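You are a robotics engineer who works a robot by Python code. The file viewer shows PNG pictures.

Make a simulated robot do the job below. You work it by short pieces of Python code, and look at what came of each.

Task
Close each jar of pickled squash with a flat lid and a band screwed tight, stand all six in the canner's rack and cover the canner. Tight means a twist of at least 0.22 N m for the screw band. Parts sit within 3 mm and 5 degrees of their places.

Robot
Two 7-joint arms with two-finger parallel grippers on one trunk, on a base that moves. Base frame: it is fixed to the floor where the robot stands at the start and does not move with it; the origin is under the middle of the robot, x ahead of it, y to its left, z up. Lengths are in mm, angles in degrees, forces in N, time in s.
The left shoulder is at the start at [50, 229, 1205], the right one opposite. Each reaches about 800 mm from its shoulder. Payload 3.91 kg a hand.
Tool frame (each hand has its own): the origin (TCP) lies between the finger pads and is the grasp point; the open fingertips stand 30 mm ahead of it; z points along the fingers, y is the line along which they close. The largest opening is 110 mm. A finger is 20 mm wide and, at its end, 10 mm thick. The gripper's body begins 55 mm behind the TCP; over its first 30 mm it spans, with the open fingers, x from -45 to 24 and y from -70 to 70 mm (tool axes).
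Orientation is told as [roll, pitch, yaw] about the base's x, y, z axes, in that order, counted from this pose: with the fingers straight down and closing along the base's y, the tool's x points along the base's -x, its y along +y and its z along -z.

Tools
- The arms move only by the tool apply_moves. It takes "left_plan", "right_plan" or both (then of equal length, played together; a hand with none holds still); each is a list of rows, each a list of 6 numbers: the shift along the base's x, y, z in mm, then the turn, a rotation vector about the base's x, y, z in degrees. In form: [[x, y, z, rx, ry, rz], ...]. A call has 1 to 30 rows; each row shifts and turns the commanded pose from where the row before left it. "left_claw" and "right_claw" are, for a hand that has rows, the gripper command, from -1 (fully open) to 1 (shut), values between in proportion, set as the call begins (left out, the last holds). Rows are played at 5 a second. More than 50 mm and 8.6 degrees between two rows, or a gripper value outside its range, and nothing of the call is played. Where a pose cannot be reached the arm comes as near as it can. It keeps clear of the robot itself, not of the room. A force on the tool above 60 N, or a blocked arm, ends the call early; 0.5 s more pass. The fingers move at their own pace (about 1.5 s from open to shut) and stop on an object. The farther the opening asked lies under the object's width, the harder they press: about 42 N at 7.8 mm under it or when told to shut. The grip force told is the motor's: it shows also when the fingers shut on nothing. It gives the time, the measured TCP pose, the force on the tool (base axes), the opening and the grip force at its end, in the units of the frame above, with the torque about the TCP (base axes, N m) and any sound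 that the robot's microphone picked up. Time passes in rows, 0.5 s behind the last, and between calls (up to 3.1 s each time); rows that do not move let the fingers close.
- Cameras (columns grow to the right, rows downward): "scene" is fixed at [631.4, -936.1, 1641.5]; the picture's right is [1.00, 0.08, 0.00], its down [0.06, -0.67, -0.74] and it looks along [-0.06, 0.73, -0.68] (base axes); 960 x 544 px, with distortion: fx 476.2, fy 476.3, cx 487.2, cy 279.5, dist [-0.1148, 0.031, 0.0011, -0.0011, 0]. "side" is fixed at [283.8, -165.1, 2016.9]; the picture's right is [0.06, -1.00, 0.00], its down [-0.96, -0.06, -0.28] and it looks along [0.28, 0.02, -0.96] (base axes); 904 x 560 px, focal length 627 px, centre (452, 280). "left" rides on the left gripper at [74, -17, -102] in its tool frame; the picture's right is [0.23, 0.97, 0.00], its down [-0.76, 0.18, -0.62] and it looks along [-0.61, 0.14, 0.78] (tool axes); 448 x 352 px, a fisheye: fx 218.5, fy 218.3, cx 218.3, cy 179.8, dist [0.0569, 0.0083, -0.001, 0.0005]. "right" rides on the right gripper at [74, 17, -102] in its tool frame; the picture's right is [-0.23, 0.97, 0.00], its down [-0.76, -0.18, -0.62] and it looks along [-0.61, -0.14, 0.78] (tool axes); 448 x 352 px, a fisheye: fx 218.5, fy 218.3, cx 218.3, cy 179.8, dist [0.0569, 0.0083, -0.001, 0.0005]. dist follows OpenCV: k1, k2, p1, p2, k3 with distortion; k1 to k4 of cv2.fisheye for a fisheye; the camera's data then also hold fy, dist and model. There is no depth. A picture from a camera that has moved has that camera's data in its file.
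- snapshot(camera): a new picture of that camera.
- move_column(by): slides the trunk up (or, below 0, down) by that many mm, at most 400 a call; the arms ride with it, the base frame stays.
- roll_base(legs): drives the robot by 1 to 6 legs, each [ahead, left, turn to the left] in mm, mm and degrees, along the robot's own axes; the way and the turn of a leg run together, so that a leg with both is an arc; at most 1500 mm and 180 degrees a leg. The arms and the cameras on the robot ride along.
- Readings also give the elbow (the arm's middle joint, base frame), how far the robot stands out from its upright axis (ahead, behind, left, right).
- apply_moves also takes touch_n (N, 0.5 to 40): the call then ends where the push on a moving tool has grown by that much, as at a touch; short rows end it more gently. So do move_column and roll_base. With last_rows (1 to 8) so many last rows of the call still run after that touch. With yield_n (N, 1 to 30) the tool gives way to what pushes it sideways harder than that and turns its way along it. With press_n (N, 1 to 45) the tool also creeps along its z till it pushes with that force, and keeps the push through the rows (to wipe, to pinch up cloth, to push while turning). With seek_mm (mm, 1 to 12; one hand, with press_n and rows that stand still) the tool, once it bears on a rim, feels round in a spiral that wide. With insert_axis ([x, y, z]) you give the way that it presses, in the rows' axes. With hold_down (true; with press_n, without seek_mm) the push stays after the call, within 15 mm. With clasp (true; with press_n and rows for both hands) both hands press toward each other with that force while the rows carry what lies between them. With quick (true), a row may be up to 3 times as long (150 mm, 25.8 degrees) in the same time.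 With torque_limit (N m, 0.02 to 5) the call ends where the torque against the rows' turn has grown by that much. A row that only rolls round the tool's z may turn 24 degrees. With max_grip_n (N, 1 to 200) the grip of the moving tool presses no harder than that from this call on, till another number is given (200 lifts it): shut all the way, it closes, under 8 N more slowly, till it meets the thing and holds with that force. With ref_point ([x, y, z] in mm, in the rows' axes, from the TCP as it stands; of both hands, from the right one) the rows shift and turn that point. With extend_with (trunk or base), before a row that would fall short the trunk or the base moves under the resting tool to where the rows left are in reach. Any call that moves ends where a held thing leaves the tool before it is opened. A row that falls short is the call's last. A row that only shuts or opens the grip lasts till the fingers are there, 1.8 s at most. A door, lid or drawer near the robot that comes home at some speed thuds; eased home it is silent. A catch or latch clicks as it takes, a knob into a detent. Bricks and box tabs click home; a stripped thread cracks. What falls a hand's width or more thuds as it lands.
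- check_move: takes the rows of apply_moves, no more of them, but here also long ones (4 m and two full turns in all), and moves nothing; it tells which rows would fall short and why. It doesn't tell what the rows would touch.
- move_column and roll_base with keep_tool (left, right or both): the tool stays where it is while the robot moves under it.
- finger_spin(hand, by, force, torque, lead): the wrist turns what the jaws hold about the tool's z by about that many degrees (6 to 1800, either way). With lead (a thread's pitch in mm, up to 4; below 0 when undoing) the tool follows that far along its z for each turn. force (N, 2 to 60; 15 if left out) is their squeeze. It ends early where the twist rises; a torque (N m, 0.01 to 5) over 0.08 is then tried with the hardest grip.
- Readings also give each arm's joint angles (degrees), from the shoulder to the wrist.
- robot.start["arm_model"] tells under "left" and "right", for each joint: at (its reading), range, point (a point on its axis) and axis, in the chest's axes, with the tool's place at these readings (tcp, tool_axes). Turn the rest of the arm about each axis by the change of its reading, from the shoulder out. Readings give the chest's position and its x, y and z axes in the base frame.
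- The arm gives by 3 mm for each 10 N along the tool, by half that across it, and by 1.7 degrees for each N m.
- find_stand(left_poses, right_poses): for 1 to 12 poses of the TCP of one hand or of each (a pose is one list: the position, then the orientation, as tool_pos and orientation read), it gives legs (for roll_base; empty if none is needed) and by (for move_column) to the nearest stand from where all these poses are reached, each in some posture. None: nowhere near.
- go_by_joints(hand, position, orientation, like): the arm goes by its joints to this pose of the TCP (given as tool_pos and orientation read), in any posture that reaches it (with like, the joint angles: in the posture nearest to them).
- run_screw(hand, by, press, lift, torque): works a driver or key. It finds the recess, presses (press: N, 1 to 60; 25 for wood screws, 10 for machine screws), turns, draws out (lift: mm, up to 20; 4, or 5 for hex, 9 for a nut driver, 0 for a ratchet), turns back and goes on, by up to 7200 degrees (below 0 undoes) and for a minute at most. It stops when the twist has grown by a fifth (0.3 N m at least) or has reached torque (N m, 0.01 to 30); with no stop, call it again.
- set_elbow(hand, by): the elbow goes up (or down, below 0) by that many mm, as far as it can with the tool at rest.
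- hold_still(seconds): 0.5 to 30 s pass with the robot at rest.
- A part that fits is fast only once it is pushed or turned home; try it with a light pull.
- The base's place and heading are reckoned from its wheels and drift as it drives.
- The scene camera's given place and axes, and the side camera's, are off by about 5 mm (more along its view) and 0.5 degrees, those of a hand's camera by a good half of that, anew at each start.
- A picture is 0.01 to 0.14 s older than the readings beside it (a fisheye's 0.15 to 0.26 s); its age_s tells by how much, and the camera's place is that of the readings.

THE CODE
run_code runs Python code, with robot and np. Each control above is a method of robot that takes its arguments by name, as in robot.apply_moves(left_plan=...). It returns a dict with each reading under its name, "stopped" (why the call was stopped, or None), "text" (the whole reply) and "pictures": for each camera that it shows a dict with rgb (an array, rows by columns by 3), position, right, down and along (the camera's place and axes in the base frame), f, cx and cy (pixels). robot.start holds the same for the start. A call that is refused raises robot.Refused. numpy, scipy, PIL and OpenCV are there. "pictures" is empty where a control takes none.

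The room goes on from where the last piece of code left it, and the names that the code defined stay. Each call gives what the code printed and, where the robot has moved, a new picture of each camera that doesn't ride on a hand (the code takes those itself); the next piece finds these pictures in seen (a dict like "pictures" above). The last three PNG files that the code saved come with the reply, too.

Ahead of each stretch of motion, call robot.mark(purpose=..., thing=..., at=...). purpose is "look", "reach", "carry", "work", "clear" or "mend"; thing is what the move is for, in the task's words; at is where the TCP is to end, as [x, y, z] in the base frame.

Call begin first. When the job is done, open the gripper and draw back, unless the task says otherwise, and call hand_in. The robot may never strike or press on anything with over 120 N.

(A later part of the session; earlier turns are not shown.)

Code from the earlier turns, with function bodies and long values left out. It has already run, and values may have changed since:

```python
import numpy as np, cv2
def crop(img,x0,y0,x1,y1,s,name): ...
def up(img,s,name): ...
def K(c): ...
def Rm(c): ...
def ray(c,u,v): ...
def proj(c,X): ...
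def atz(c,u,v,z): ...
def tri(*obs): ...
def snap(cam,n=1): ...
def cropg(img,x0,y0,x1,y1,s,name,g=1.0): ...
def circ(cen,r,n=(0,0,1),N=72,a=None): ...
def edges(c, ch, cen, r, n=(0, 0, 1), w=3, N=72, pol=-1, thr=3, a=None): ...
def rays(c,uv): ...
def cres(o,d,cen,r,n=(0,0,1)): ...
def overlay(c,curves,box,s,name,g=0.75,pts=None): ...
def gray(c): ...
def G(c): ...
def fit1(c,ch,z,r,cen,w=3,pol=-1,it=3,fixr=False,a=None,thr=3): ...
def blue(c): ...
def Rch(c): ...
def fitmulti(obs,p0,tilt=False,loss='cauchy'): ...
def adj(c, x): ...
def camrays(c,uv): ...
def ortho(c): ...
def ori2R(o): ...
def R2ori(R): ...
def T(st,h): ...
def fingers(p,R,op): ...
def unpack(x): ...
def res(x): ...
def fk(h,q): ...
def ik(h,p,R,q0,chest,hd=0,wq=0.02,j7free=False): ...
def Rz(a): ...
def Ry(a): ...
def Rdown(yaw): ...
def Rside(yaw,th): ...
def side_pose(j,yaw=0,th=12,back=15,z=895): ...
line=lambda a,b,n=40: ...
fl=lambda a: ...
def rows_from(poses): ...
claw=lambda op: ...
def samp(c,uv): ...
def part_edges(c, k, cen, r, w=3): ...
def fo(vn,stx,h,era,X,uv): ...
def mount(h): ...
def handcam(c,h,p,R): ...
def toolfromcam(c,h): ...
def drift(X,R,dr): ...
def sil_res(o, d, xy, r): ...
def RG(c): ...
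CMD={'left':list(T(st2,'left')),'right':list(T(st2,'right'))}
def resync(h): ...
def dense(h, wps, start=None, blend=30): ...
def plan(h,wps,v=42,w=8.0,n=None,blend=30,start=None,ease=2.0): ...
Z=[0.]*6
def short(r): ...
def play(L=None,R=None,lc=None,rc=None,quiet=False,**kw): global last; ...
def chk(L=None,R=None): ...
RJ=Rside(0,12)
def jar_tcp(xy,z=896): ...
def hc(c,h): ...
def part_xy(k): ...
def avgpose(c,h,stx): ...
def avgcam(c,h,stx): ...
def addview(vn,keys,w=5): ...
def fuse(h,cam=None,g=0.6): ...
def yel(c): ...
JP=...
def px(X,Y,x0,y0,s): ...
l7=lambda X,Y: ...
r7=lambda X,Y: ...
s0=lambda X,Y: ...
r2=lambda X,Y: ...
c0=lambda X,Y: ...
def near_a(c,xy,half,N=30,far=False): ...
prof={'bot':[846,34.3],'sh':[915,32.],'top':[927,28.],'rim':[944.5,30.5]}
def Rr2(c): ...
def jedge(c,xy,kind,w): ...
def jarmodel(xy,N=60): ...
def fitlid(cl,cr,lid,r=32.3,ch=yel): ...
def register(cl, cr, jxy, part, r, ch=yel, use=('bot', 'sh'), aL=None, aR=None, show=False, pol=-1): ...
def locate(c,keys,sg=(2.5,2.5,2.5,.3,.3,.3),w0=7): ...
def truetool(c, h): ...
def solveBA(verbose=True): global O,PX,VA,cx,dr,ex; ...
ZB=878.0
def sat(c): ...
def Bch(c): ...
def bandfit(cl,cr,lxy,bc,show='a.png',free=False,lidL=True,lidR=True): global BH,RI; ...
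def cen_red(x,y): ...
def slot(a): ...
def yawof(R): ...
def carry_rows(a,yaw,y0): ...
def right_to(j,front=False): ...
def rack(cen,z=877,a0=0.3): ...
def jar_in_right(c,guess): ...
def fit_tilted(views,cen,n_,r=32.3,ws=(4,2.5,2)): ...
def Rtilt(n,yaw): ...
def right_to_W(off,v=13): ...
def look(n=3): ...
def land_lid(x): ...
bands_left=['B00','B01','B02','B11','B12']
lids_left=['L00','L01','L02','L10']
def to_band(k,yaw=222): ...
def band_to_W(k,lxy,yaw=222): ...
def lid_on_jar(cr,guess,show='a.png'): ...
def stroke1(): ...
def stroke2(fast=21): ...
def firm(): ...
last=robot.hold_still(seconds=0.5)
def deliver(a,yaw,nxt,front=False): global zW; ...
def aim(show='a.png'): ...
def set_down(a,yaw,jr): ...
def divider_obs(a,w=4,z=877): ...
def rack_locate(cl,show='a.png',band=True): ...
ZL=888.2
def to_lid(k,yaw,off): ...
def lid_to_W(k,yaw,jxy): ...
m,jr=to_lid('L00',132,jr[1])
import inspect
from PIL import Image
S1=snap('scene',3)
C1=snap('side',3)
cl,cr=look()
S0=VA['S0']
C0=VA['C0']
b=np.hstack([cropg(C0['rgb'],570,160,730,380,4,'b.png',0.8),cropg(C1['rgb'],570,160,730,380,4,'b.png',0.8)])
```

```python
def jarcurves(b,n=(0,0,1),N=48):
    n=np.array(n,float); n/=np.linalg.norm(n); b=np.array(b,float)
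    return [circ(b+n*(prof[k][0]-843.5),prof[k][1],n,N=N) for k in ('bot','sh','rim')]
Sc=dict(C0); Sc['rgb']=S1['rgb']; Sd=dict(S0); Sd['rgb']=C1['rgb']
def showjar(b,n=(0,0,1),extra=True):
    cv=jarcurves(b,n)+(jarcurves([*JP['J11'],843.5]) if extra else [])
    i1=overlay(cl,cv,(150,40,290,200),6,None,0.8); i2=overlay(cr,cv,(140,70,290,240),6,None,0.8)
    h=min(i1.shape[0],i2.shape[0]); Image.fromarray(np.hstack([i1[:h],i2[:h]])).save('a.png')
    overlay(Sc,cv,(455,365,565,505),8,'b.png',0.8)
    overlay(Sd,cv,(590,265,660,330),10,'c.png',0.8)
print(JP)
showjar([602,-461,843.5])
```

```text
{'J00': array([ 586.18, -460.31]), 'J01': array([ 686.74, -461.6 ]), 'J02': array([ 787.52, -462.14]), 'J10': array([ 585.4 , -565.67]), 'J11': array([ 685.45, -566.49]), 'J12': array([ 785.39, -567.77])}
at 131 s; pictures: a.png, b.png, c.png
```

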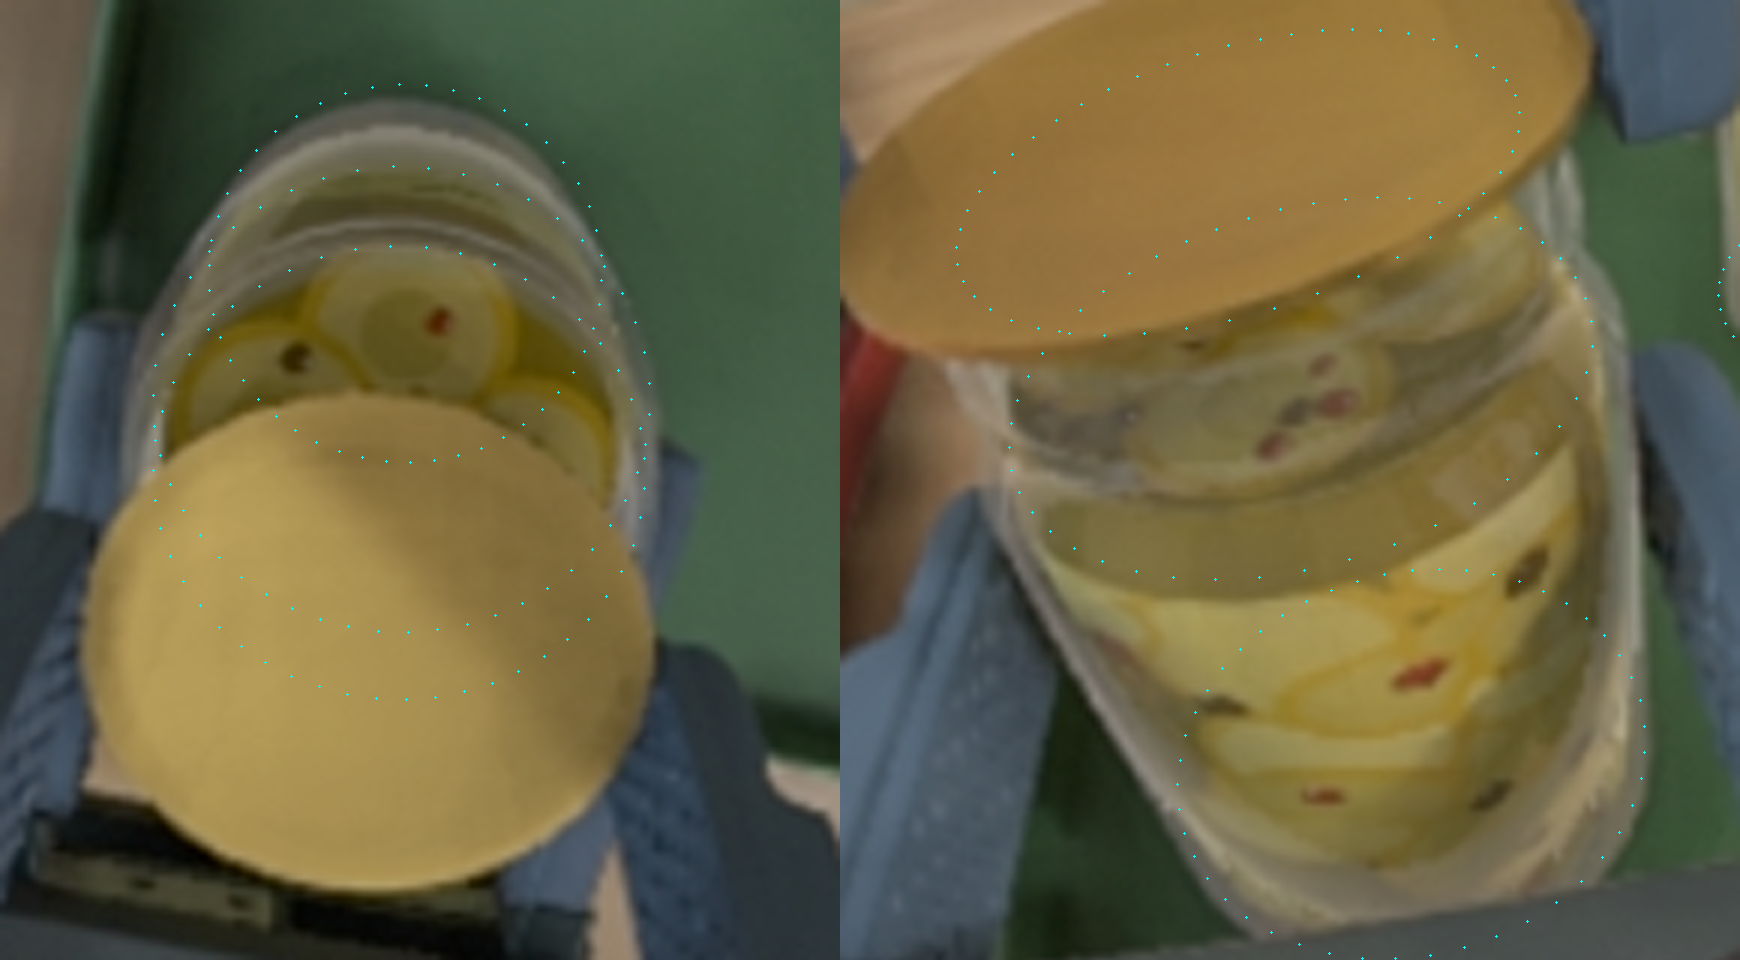

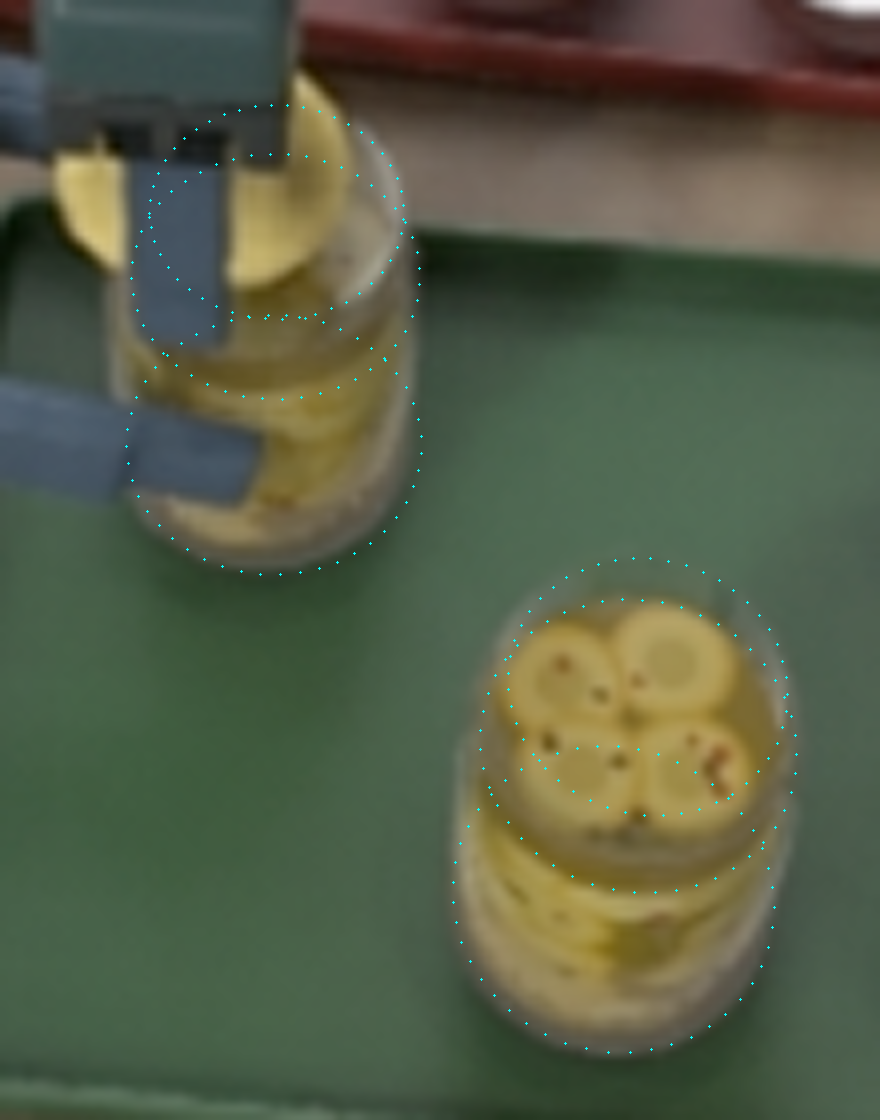

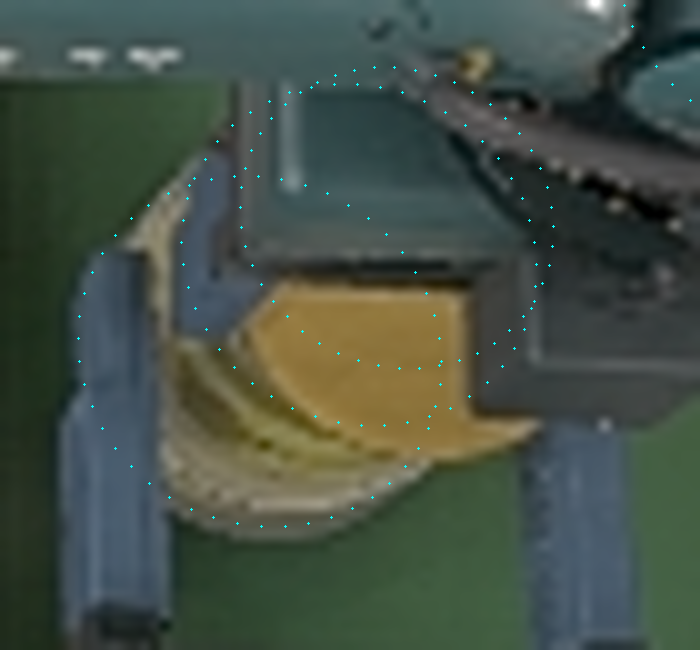

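```python
import linecache
ks=[k for k in linecache.cache.keys() if not k.startswith('/')]
print(ks[-12:])
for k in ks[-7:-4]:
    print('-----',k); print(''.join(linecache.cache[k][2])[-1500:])
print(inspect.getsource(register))
print(jar_in_right(cr,(599,-461)))
x=register(cl,cr,np.array([599.,-461]),[585.3,-461.4,957],32.3,use=('bot',),show='a.png')
```

```text
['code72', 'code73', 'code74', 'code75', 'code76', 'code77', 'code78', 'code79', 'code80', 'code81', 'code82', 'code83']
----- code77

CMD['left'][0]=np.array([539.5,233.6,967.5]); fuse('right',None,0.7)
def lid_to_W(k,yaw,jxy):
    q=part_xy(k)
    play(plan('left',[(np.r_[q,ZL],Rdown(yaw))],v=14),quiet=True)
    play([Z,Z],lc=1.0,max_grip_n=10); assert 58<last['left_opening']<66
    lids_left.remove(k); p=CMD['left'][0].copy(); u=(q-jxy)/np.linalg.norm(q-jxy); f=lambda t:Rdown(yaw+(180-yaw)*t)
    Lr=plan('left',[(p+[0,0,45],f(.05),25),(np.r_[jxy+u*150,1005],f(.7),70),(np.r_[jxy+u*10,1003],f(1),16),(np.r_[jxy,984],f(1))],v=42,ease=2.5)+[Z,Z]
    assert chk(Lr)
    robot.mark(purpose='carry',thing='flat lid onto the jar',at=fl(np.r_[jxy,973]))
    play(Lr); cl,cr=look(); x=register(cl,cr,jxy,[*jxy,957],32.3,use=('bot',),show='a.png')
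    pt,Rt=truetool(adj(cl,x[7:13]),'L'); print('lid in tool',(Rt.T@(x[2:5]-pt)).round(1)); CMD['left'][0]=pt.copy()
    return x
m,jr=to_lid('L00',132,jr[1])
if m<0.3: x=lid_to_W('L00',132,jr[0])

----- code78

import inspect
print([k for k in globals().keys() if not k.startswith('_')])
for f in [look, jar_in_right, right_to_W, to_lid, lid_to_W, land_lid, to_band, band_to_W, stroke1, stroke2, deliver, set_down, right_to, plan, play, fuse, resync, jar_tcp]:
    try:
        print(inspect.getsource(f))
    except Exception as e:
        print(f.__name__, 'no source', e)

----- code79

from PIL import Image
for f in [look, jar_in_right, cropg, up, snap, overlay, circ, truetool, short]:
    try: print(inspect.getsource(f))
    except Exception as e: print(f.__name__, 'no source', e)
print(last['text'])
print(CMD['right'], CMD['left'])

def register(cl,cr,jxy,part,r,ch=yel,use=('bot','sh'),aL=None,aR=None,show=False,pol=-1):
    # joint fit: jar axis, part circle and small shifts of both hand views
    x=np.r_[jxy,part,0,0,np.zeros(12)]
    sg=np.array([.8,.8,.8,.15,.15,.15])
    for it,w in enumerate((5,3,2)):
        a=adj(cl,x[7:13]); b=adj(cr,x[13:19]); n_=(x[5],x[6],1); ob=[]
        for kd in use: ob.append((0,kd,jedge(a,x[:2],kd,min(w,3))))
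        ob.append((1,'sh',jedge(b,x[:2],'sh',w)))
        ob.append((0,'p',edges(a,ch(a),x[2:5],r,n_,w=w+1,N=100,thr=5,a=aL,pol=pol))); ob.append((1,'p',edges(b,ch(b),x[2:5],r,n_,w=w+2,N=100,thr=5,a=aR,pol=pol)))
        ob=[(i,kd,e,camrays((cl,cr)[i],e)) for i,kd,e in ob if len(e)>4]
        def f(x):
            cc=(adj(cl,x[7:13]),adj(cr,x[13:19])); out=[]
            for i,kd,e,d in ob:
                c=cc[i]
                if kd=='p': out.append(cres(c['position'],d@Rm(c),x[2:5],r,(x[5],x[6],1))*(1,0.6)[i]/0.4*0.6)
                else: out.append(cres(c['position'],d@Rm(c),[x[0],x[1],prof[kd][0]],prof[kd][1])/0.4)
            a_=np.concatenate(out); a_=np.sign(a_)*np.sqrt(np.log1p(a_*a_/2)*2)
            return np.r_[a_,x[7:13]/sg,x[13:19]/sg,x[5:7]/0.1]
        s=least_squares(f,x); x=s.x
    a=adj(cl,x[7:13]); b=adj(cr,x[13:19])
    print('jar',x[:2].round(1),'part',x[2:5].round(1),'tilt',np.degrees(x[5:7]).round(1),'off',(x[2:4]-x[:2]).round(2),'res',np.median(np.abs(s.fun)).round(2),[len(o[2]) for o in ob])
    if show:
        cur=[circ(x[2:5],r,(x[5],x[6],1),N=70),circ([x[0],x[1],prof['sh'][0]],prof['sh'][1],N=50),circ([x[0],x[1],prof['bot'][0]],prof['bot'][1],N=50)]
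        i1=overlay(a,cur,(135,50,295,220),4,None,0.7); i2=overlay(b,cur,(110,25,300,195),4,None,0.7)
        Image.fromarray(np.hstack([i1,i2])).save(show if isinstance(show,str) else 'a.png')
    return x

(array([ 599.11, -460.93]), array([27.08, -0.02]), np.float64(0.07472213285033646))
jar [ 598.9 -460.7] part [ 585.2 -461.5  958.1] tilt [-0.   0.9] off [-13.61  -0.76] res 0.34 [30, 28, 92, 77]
at 131 s; pictures: a.png
```

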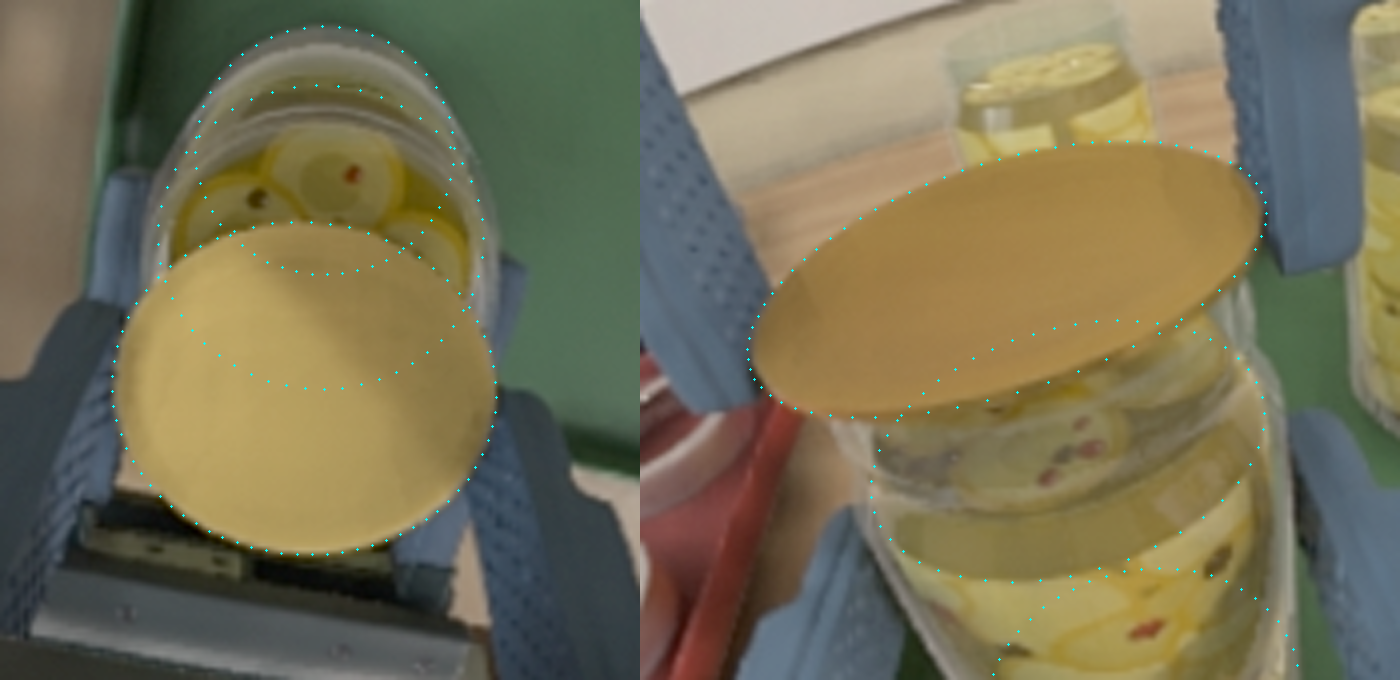

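```python
jxy=np.array([599.0,-460.8])
g=jar_tcp(jxy,895.6); print(g)
robot.mark(purpose='mend',thing='grip on the third jar',at=fl(g))
Rr_=[Z]*3+plan('right',[(g,RJ)],v=8)+[Z]
d=x[:2]-x[2:4]
Lr=[Z]*3+[fl([d[0]/3,d[1]/3,0,0,0,0])]*3
play(Lr,Rr_,rc=claw(80))
cl,cr=look(); print(jar_in_right(cr,jxy), truetool(cr,'R')[0])
x=register(cl,cr,jxy,[*jxy,958],32.3,use=('bot',),show='a.png')
```

```text
[ 584.33 -460.8   898.72]
t134.7 stopped=None
 l [599.9, -461.7, 980.7] [0.1, 0.2, -179.7] F[-0.6, 1.1, 0.0] T[-0.02, -0.03, -0.02] op62.0 g9.7 q[79, -1, -80, 69, -104, 95, 87]
 r [585.5, -461.8, 898.8] [-0.3, 78.0, 179.5] F[-1.5, 0.1, 0.0] T[-0.04, 0.02, -0.02] op80.3 g0.1 q[14, 32, -56, 112, -41, -43, -107] chestz 1206.3
(array([ 599.43, -461.23]), array([14.68, -0.19]), np.float64(0.06574820461585773)) [ 584.75 -461.04  899.04]
jar [ 598.7 -461.5] part [ 600.5 -461.7  956.4] tilt [-0.1  0.5] off [ 1.83 -0.22] res 0.28 [30, 29, 100, 84]
at 135 s; pictures: scene, side, a.png
```

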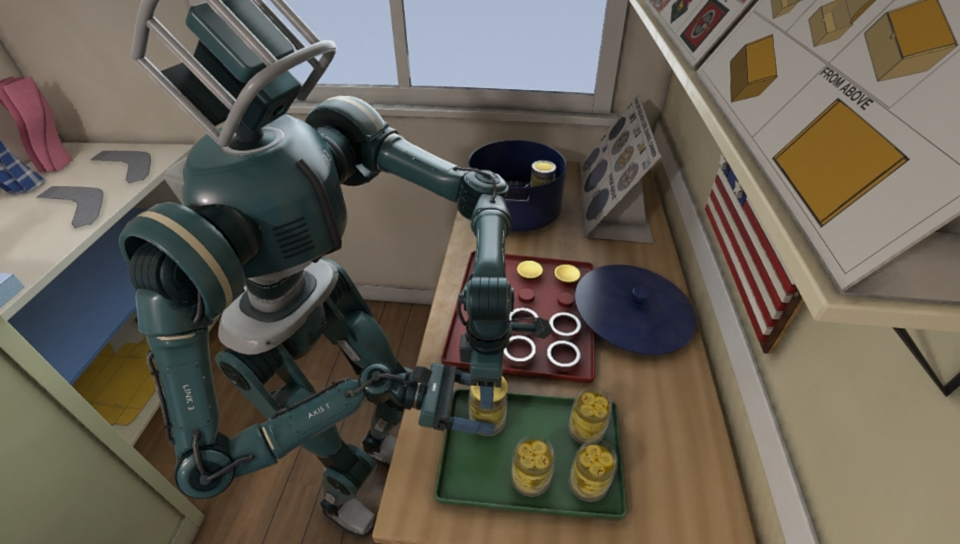

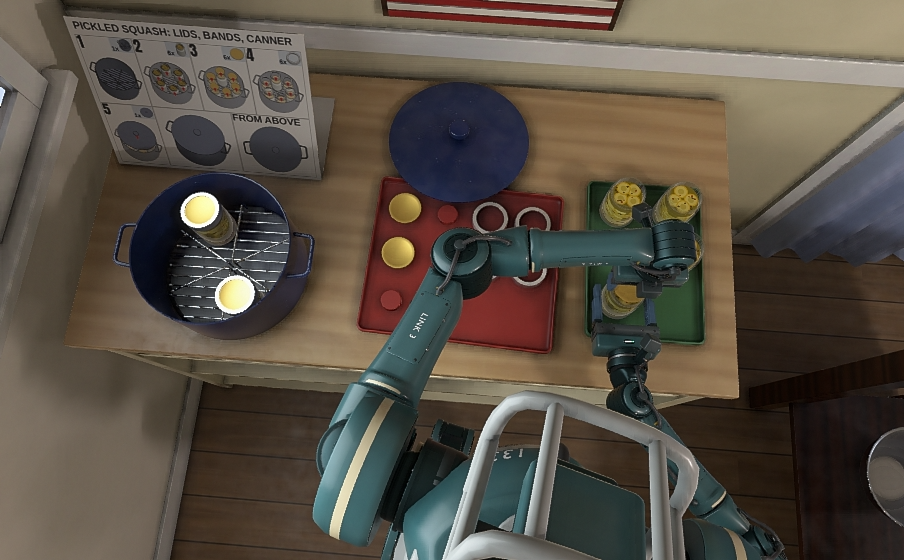

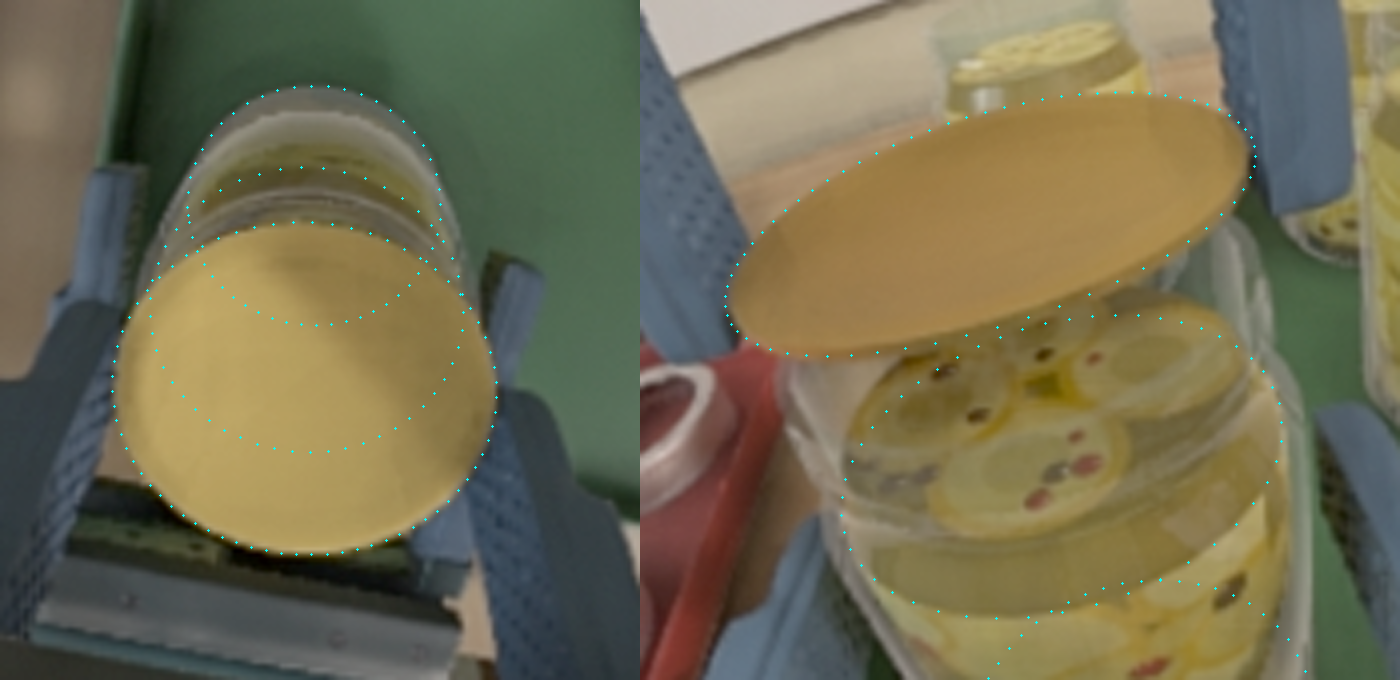

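```python
robot.mark(purpose='carry',thing='flat lid onto the jar',at=fl([*x[:2],973.5]))
d=x[:2]-x[2:4]; h=x[4]-948.9
play([Z,fl([d[0]*.6,d[1]*.6,-h*.3,0,0,0]),fl([d[0]*.4,d[1]*.4,-h*.3,0,0,0]),[0,0,float(-h*.25),0,0,0],[0,0,float(-h*.15),0,0,0],Z,Z],[Z]*7,rc=1.0)
cl,cr=look(); print(jar_in_right(cr,jxy), truetool(cr,'R')[0])
x=register(cl,cr,jxy,[*jxy,949],32.3,use=('bot',),show='a.png')
```

```text
t136.4 stopped=None
 l [597.7, -461.3, 973.5] [0.0, 0.2, -179.7] F[0.6, -0.1, 3.2] T[0.06, 0.0, 0.0] op62.0 g9.4 q[78, -1, -81, 69, -105, 94, 87]
 r [585.4, -462.0, 898.8] [-0.3, 78.0, 179.5] F[0.3, -0.1, 0.3] T[0.01, 0.03, 0.0] op68.4 g42.3 q[14, 32, -56, 112, -41, -43, -107] chestz 1206.3
(array([ 599.33, -461.01]), array([14.66,  0.19]), np.float64(0.053693486215742325)) [ 584.66 -461.2   899.05]
jar [ 598.6 -460.8] part [ 598.6 -461.4  950.1] tilt [0.2 0.5] off [-0.03 -0.63] res 0.26 [29, 27, 100, 78]
at 136 s; pictures: scene, side, a.png
```

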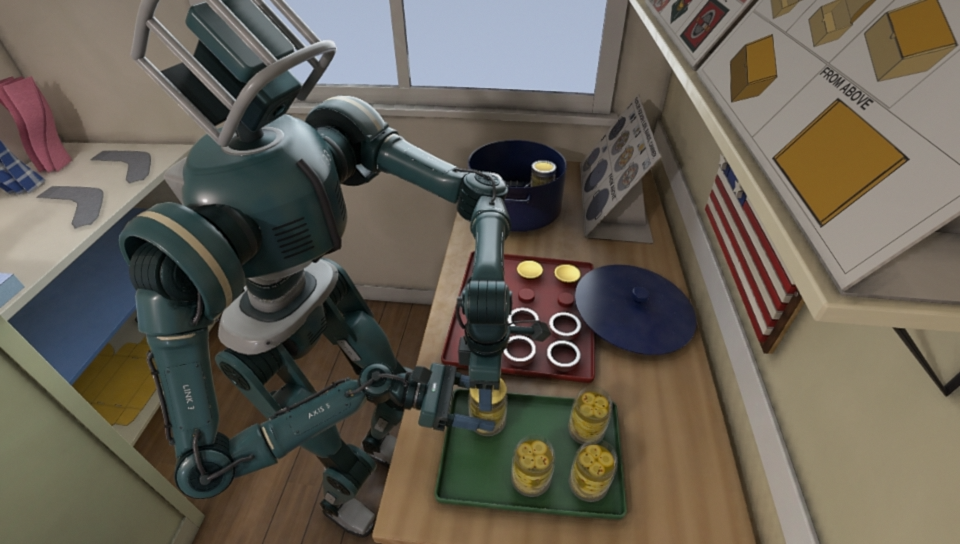

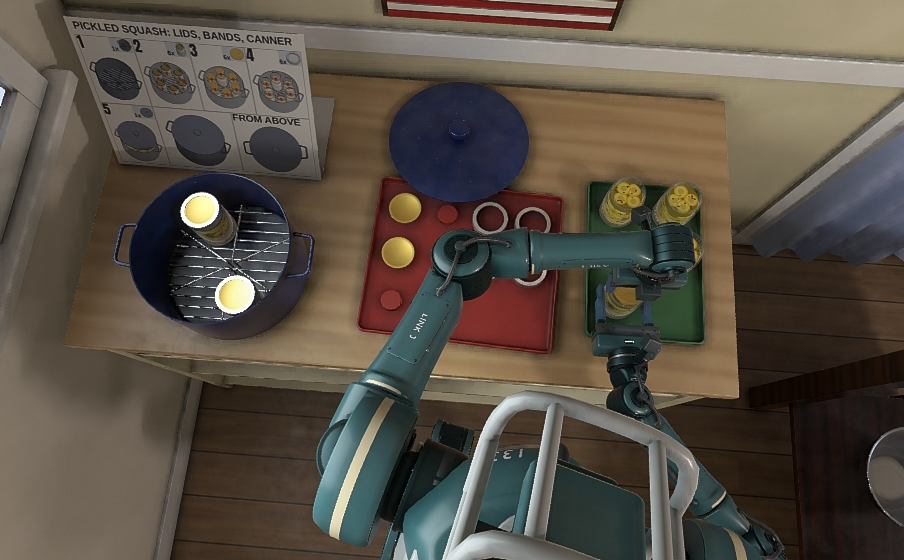

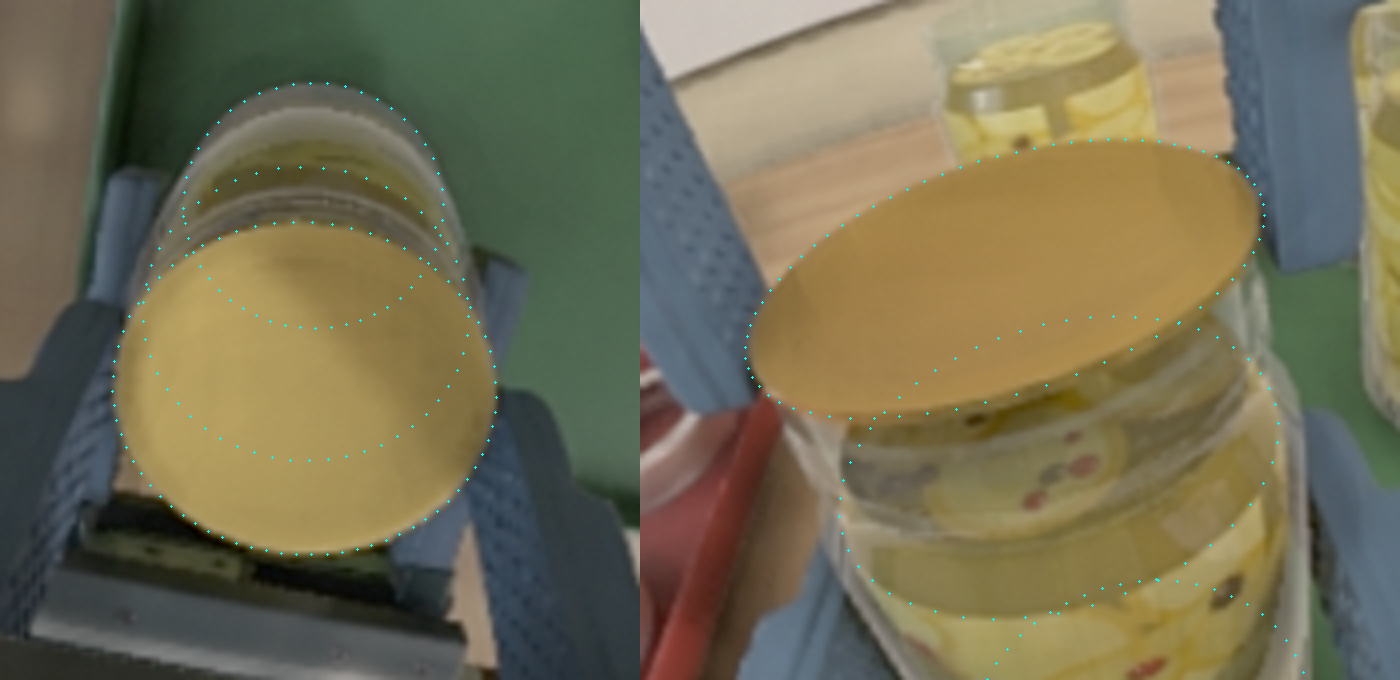

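```python
pt,Rt=truetool(adj(cl,x[7:13]),'L'); CMD['left'][0]=pt.copy()
m=to_band('B11')
cl,cr=look(); lxy,cen,n_=lid_on_jar(cr,jxy)
```

```text
t139.9 stopped=None
 l [650.0, -289.7, 906.7] [-0.1, 0.3, -137.8] F[-0.2, 0.1, -0.4] T[-0.01, -0.04, 0.03] op82.2 g0.2 q[68, 29, -79, 90, -110, 90, 120]
 r [585.4, -462.0, 898.8] [-0.4, 78.0, 179.3] F[-0.1, 1.3, 0.5] T[0.02, -0.01, 0.02] op68.4 g42.5 q[14, 32, -56, 112, -41, -43, -107] chestz 1206.3
true-cmd [-0.54  0.26 -2.06] 0.15 [('B01', 29), ('B11', 38), ('B12', 37), ('L10', 25)]
jar [ 599.3 -461.1] lid off [ 0.68 -0.68] z 944.8 tilt [0.2 0.2]
at 140 s; pictures: scene, side, b.png, a.png
```

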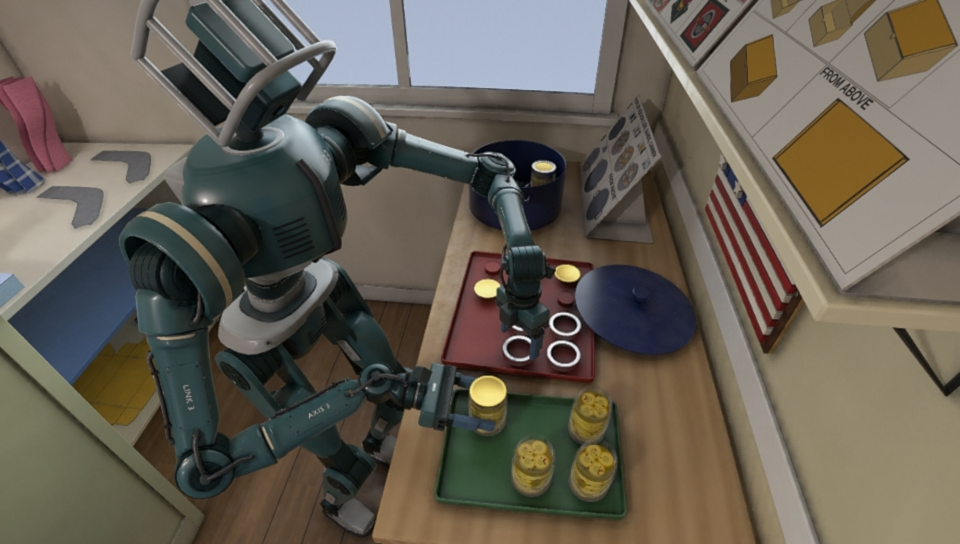

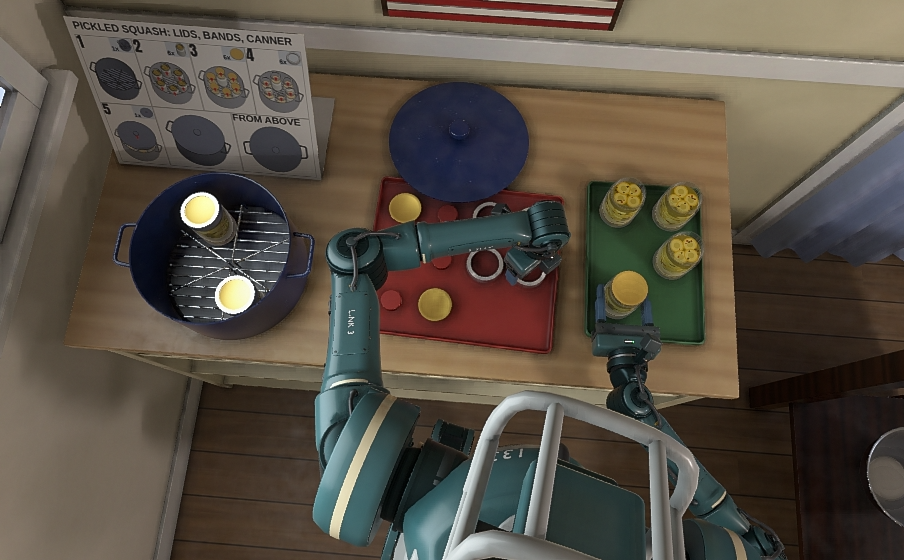

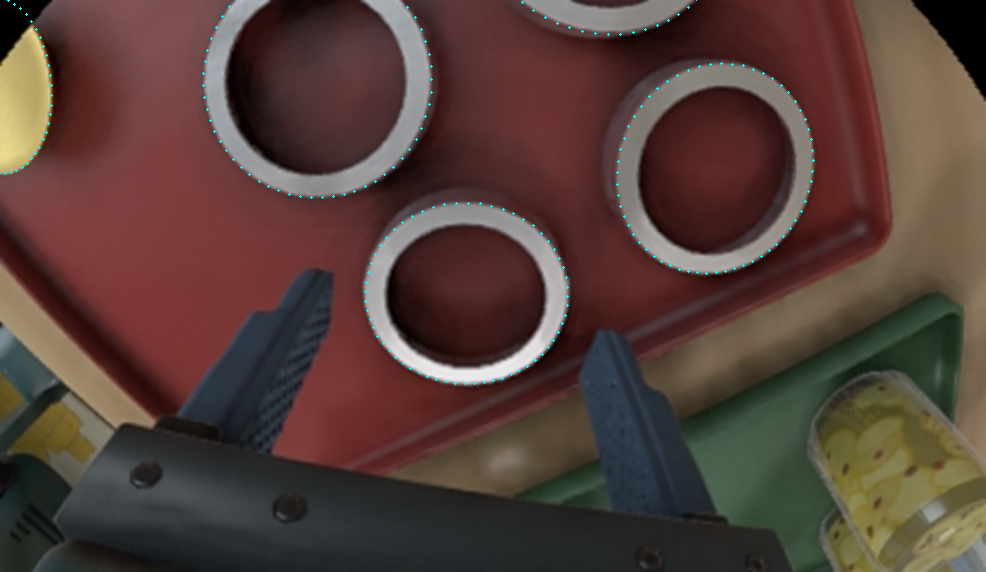

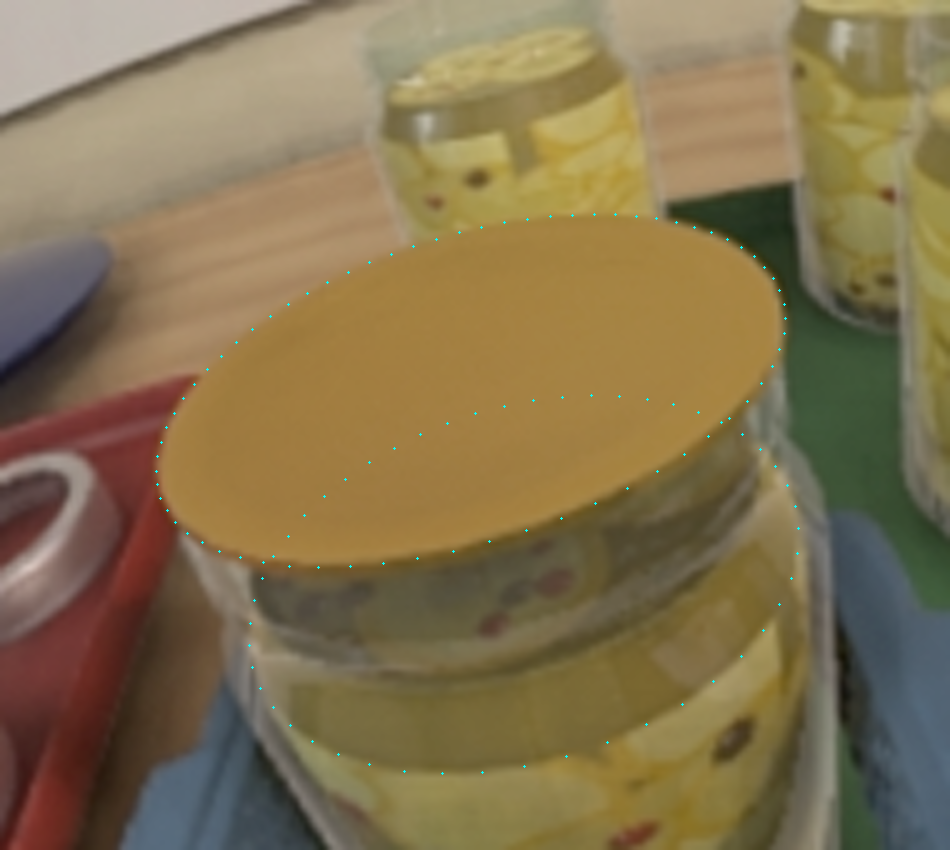

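```python
def band_to_W(k,lxy,yaw=222):
    q=part_xy(k)
    play(plan('left',[(np.r_[q,ZB],Rdown(yaw))],v=16),quiet=True)
    play([Z],lc=1.0,max_grip_n=200); assert 64<last['left_opening']<72
    bands_left.remove(k); p=CMD['left'][0].copy(); u=(q-lxy)/np.linalg.norm(q-lxy)
    f=lambda t:Rdown(yaw+(255-yaw)*t)
    Lr=plan('left',[(p+[0,0,60],f(.1),35),(np.r_[lxy+u*105,1000],f(.65),35),(np.r_[lxy,1003],f(1),14),(np.r_[lxy,986],f(1))],v=38,ease=2.5)+[Z,Z]
    assert chk(Lr)
    robot.mark(purpose='carry',thing='band onto the jar',at=fl(np.r_[lxy,969]))
    play(Lr); cl,cr=look()
    return bandfit(cl,cr,lxy,[*lxy,967],show='c.png')
xb,pt,Rt=band_to_W('B11',lxy)
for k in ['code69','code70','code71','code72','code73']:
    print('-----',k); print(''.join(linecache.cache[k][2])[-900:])
```

```text
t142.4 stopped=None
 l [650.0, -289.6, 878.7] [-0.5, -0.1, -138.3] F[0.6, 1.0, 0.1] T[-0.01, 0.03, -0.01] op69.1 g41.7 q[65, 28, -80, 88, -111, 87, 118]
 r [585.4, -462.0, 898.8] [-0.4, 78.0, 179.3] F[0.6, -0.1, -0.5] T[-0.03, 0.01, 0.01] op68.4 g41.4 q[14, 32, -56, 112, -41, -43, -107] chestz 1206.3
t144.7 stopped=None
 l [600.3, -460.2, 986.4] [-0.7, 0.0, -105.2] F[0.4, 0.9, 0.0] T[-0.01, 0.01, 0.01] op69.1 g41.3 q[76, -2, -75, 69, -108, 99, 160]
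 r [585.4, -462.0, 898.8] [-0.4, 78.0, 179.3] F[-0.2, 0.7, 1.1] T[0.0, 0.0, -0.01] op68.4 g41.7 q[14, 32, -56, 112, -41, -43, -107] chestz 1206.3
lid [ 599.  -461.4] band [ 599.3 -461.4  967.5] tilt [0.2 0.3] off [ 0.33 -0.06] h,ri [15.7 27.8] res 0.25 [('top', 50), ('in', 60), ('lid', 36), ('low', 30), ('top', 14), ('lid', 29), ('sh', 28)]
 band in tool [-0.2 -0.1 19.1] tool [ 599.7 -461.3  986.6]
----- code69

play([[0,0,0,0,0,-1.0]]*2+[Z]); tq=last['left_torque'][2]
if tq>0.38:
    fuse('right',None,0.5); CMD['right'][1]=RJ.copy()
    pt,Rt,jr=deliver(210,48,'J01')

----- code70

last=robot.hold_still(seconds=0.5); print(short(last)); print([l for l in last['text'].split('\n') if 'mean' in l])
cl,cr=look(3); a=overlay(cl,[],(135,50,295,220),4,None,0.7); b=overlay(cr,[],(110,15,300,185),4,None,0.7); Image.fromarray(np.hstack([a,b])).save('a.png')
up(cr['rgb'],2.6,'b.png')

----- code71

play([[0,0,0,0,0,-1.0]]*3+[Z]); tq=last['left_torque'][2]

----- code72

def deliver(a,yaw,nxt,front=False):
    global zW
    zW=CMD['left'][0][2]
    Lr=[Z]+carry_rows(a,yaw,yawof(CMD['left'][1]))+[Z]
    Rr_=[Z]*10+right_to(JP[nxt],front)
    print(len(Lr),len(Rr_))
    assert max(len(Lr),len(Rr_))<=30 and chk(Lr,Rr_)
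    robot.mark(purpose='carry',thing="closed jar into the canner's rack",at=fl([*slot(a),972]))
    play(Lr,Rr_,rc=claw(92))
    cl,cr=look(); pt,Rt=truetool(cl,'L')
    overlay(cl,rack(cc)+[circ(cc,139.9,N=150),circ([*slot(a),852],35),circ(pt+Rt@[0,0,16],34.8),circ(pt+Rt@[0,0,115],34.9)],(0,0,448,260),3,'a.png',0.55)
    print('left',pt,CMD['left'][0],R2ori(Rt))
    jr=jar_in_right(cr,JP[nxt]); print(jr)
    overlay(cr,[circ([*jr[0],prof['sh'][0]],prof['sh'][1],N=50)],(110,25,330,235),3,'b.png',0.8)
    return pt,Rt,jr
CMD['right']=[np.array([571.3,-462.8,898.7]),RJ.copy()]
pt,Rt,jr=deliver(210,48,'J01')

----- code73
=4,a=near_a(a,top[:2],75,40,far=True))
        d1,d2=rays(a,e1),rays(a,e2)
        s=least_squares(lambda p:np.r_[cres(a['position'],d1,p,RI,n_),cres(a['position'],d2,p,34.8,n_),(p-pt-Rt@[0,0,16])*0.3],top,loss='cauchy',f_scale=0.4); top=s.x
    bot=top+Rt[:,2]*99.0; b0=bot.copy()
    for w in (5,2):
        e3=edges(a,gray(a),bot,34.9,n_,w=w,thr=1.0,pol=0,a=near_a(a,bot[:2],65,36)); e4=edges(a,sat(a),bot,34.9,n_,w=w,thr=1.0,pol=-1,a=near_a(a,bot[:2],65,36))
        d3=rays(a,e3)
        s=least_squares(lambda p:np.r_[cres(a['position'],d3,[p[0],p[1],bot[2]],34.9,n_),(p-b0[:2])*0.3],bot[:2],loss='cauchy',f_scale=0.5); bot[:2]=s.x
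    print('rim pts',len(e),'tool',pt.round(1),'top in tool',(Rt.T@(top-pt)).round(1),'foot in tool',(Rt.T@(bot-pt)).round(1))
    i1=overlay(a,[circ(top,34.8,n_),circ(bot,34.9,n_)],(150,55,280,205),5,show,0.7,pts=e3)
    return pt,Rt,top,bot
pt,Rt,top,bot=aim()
at 145 s; pictures: scene, side, c.png
```

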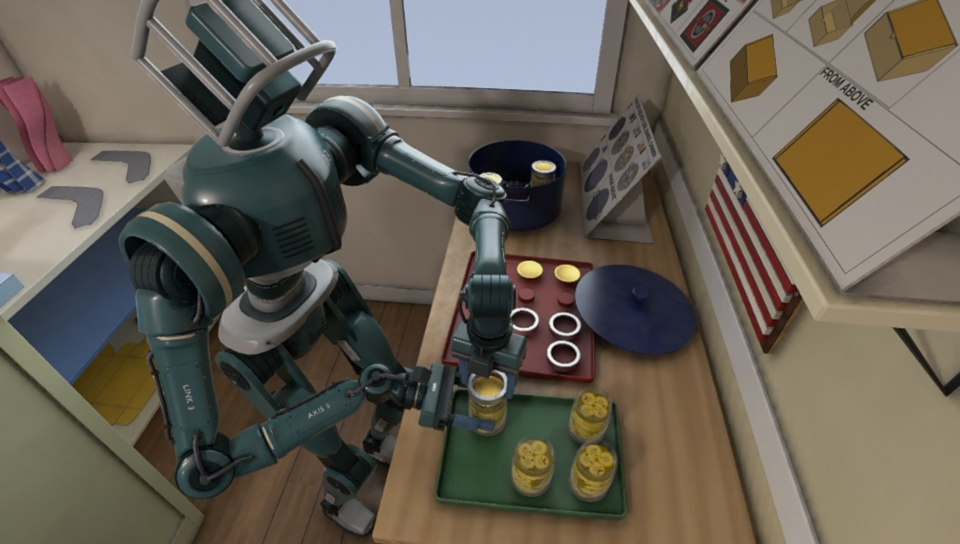

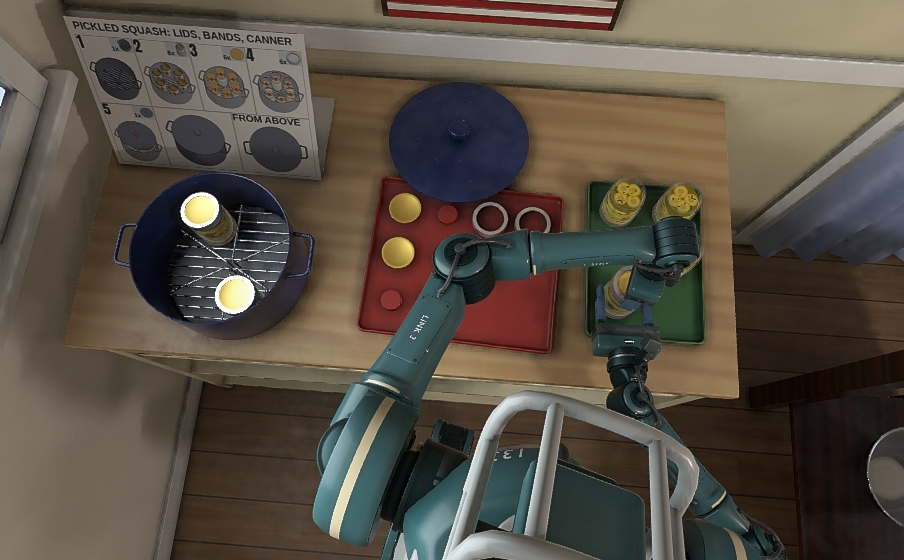

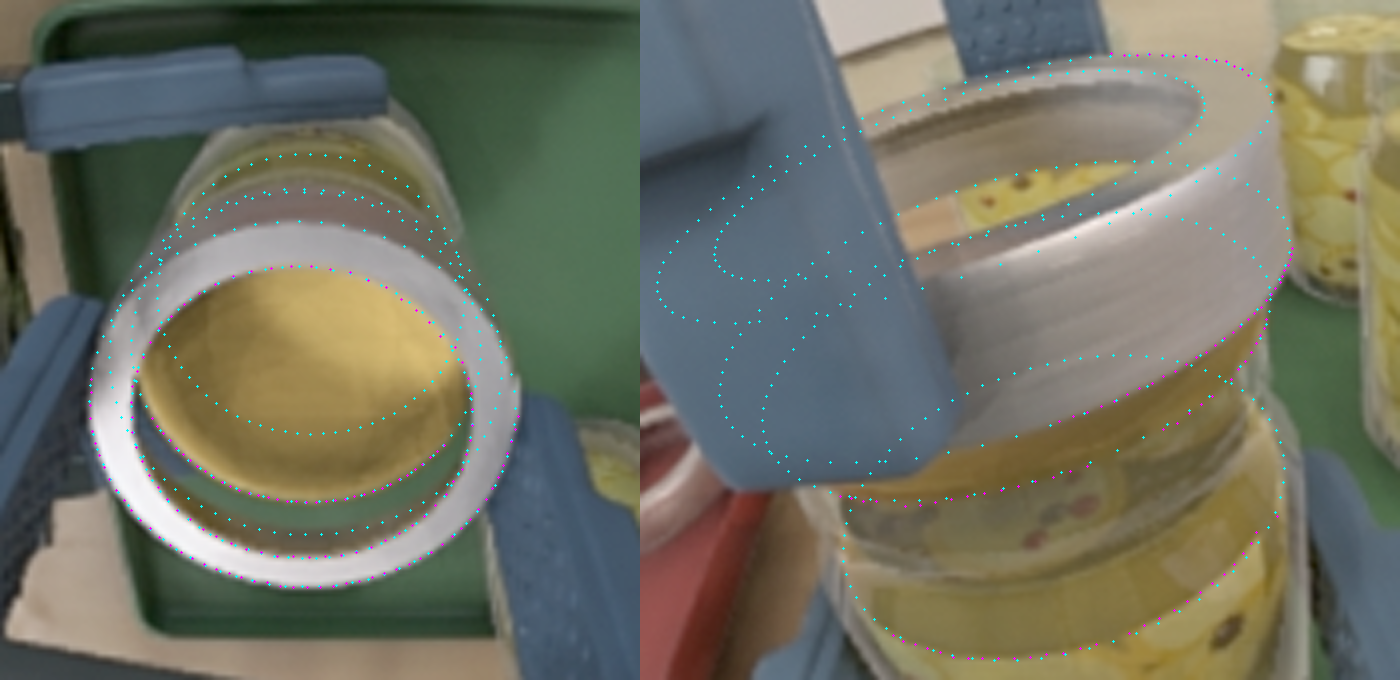

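```python
def land_band(xb):
    d=xb[:2]-xb[2:4]; h=xb[4]-951.0
    n=int(np.ceil((h-4)/3.2))
    rows=[fl([d[0],d[1],-(h-4)/n,0,0,0])]+[[0,0,float(-(h-4)/n),0,0,0]]*(n-1)+[[0,0,-1.5,0,0,0]]*4
    play(rows,touch_n=5)
    cl,cr=look(); return bandfit(cl,cr,xb[:2],[*xb[:2],952],show='c.png',lidL=False,lidR=False)
xb2,pt,Rt=land_band(xb)
```

```text
t146.5 stopped=None
 l [599.4, -460.4, 970.5] [-0.6, 0.0, -105.2] F[-0.5, 1.1, 4.4] T[0.02, -0.03, -0.02] op69.1 g41.3 q[75, -2, -76, 68, -109, 97, 160]
 r [585.4, -462.1, 898.8] [-0.8, 78.2, 179.1] F[1.4, -0.6, -0.2] T[0.01, -0.06, 0.02] op68.4 g41.7 q[14, 32, -56, 112, -41, -43, -106] chestz 1206.3
lid [ 599.7 -460.6] band [ 598.4 -461.2  952.2] tilt [0.6 0.2] off [-1.32 -0.55] h,ri [15.7 27.8] res 0.19 [('top', 50), ('in', 60), ('low', 30), ('top', 12), ('sh', 27)]
 band in tool [-0.   0.  18.8] tool [ 598.6 -461.2  971. ]
at 147 s; pictures: scene, side, c.png
```

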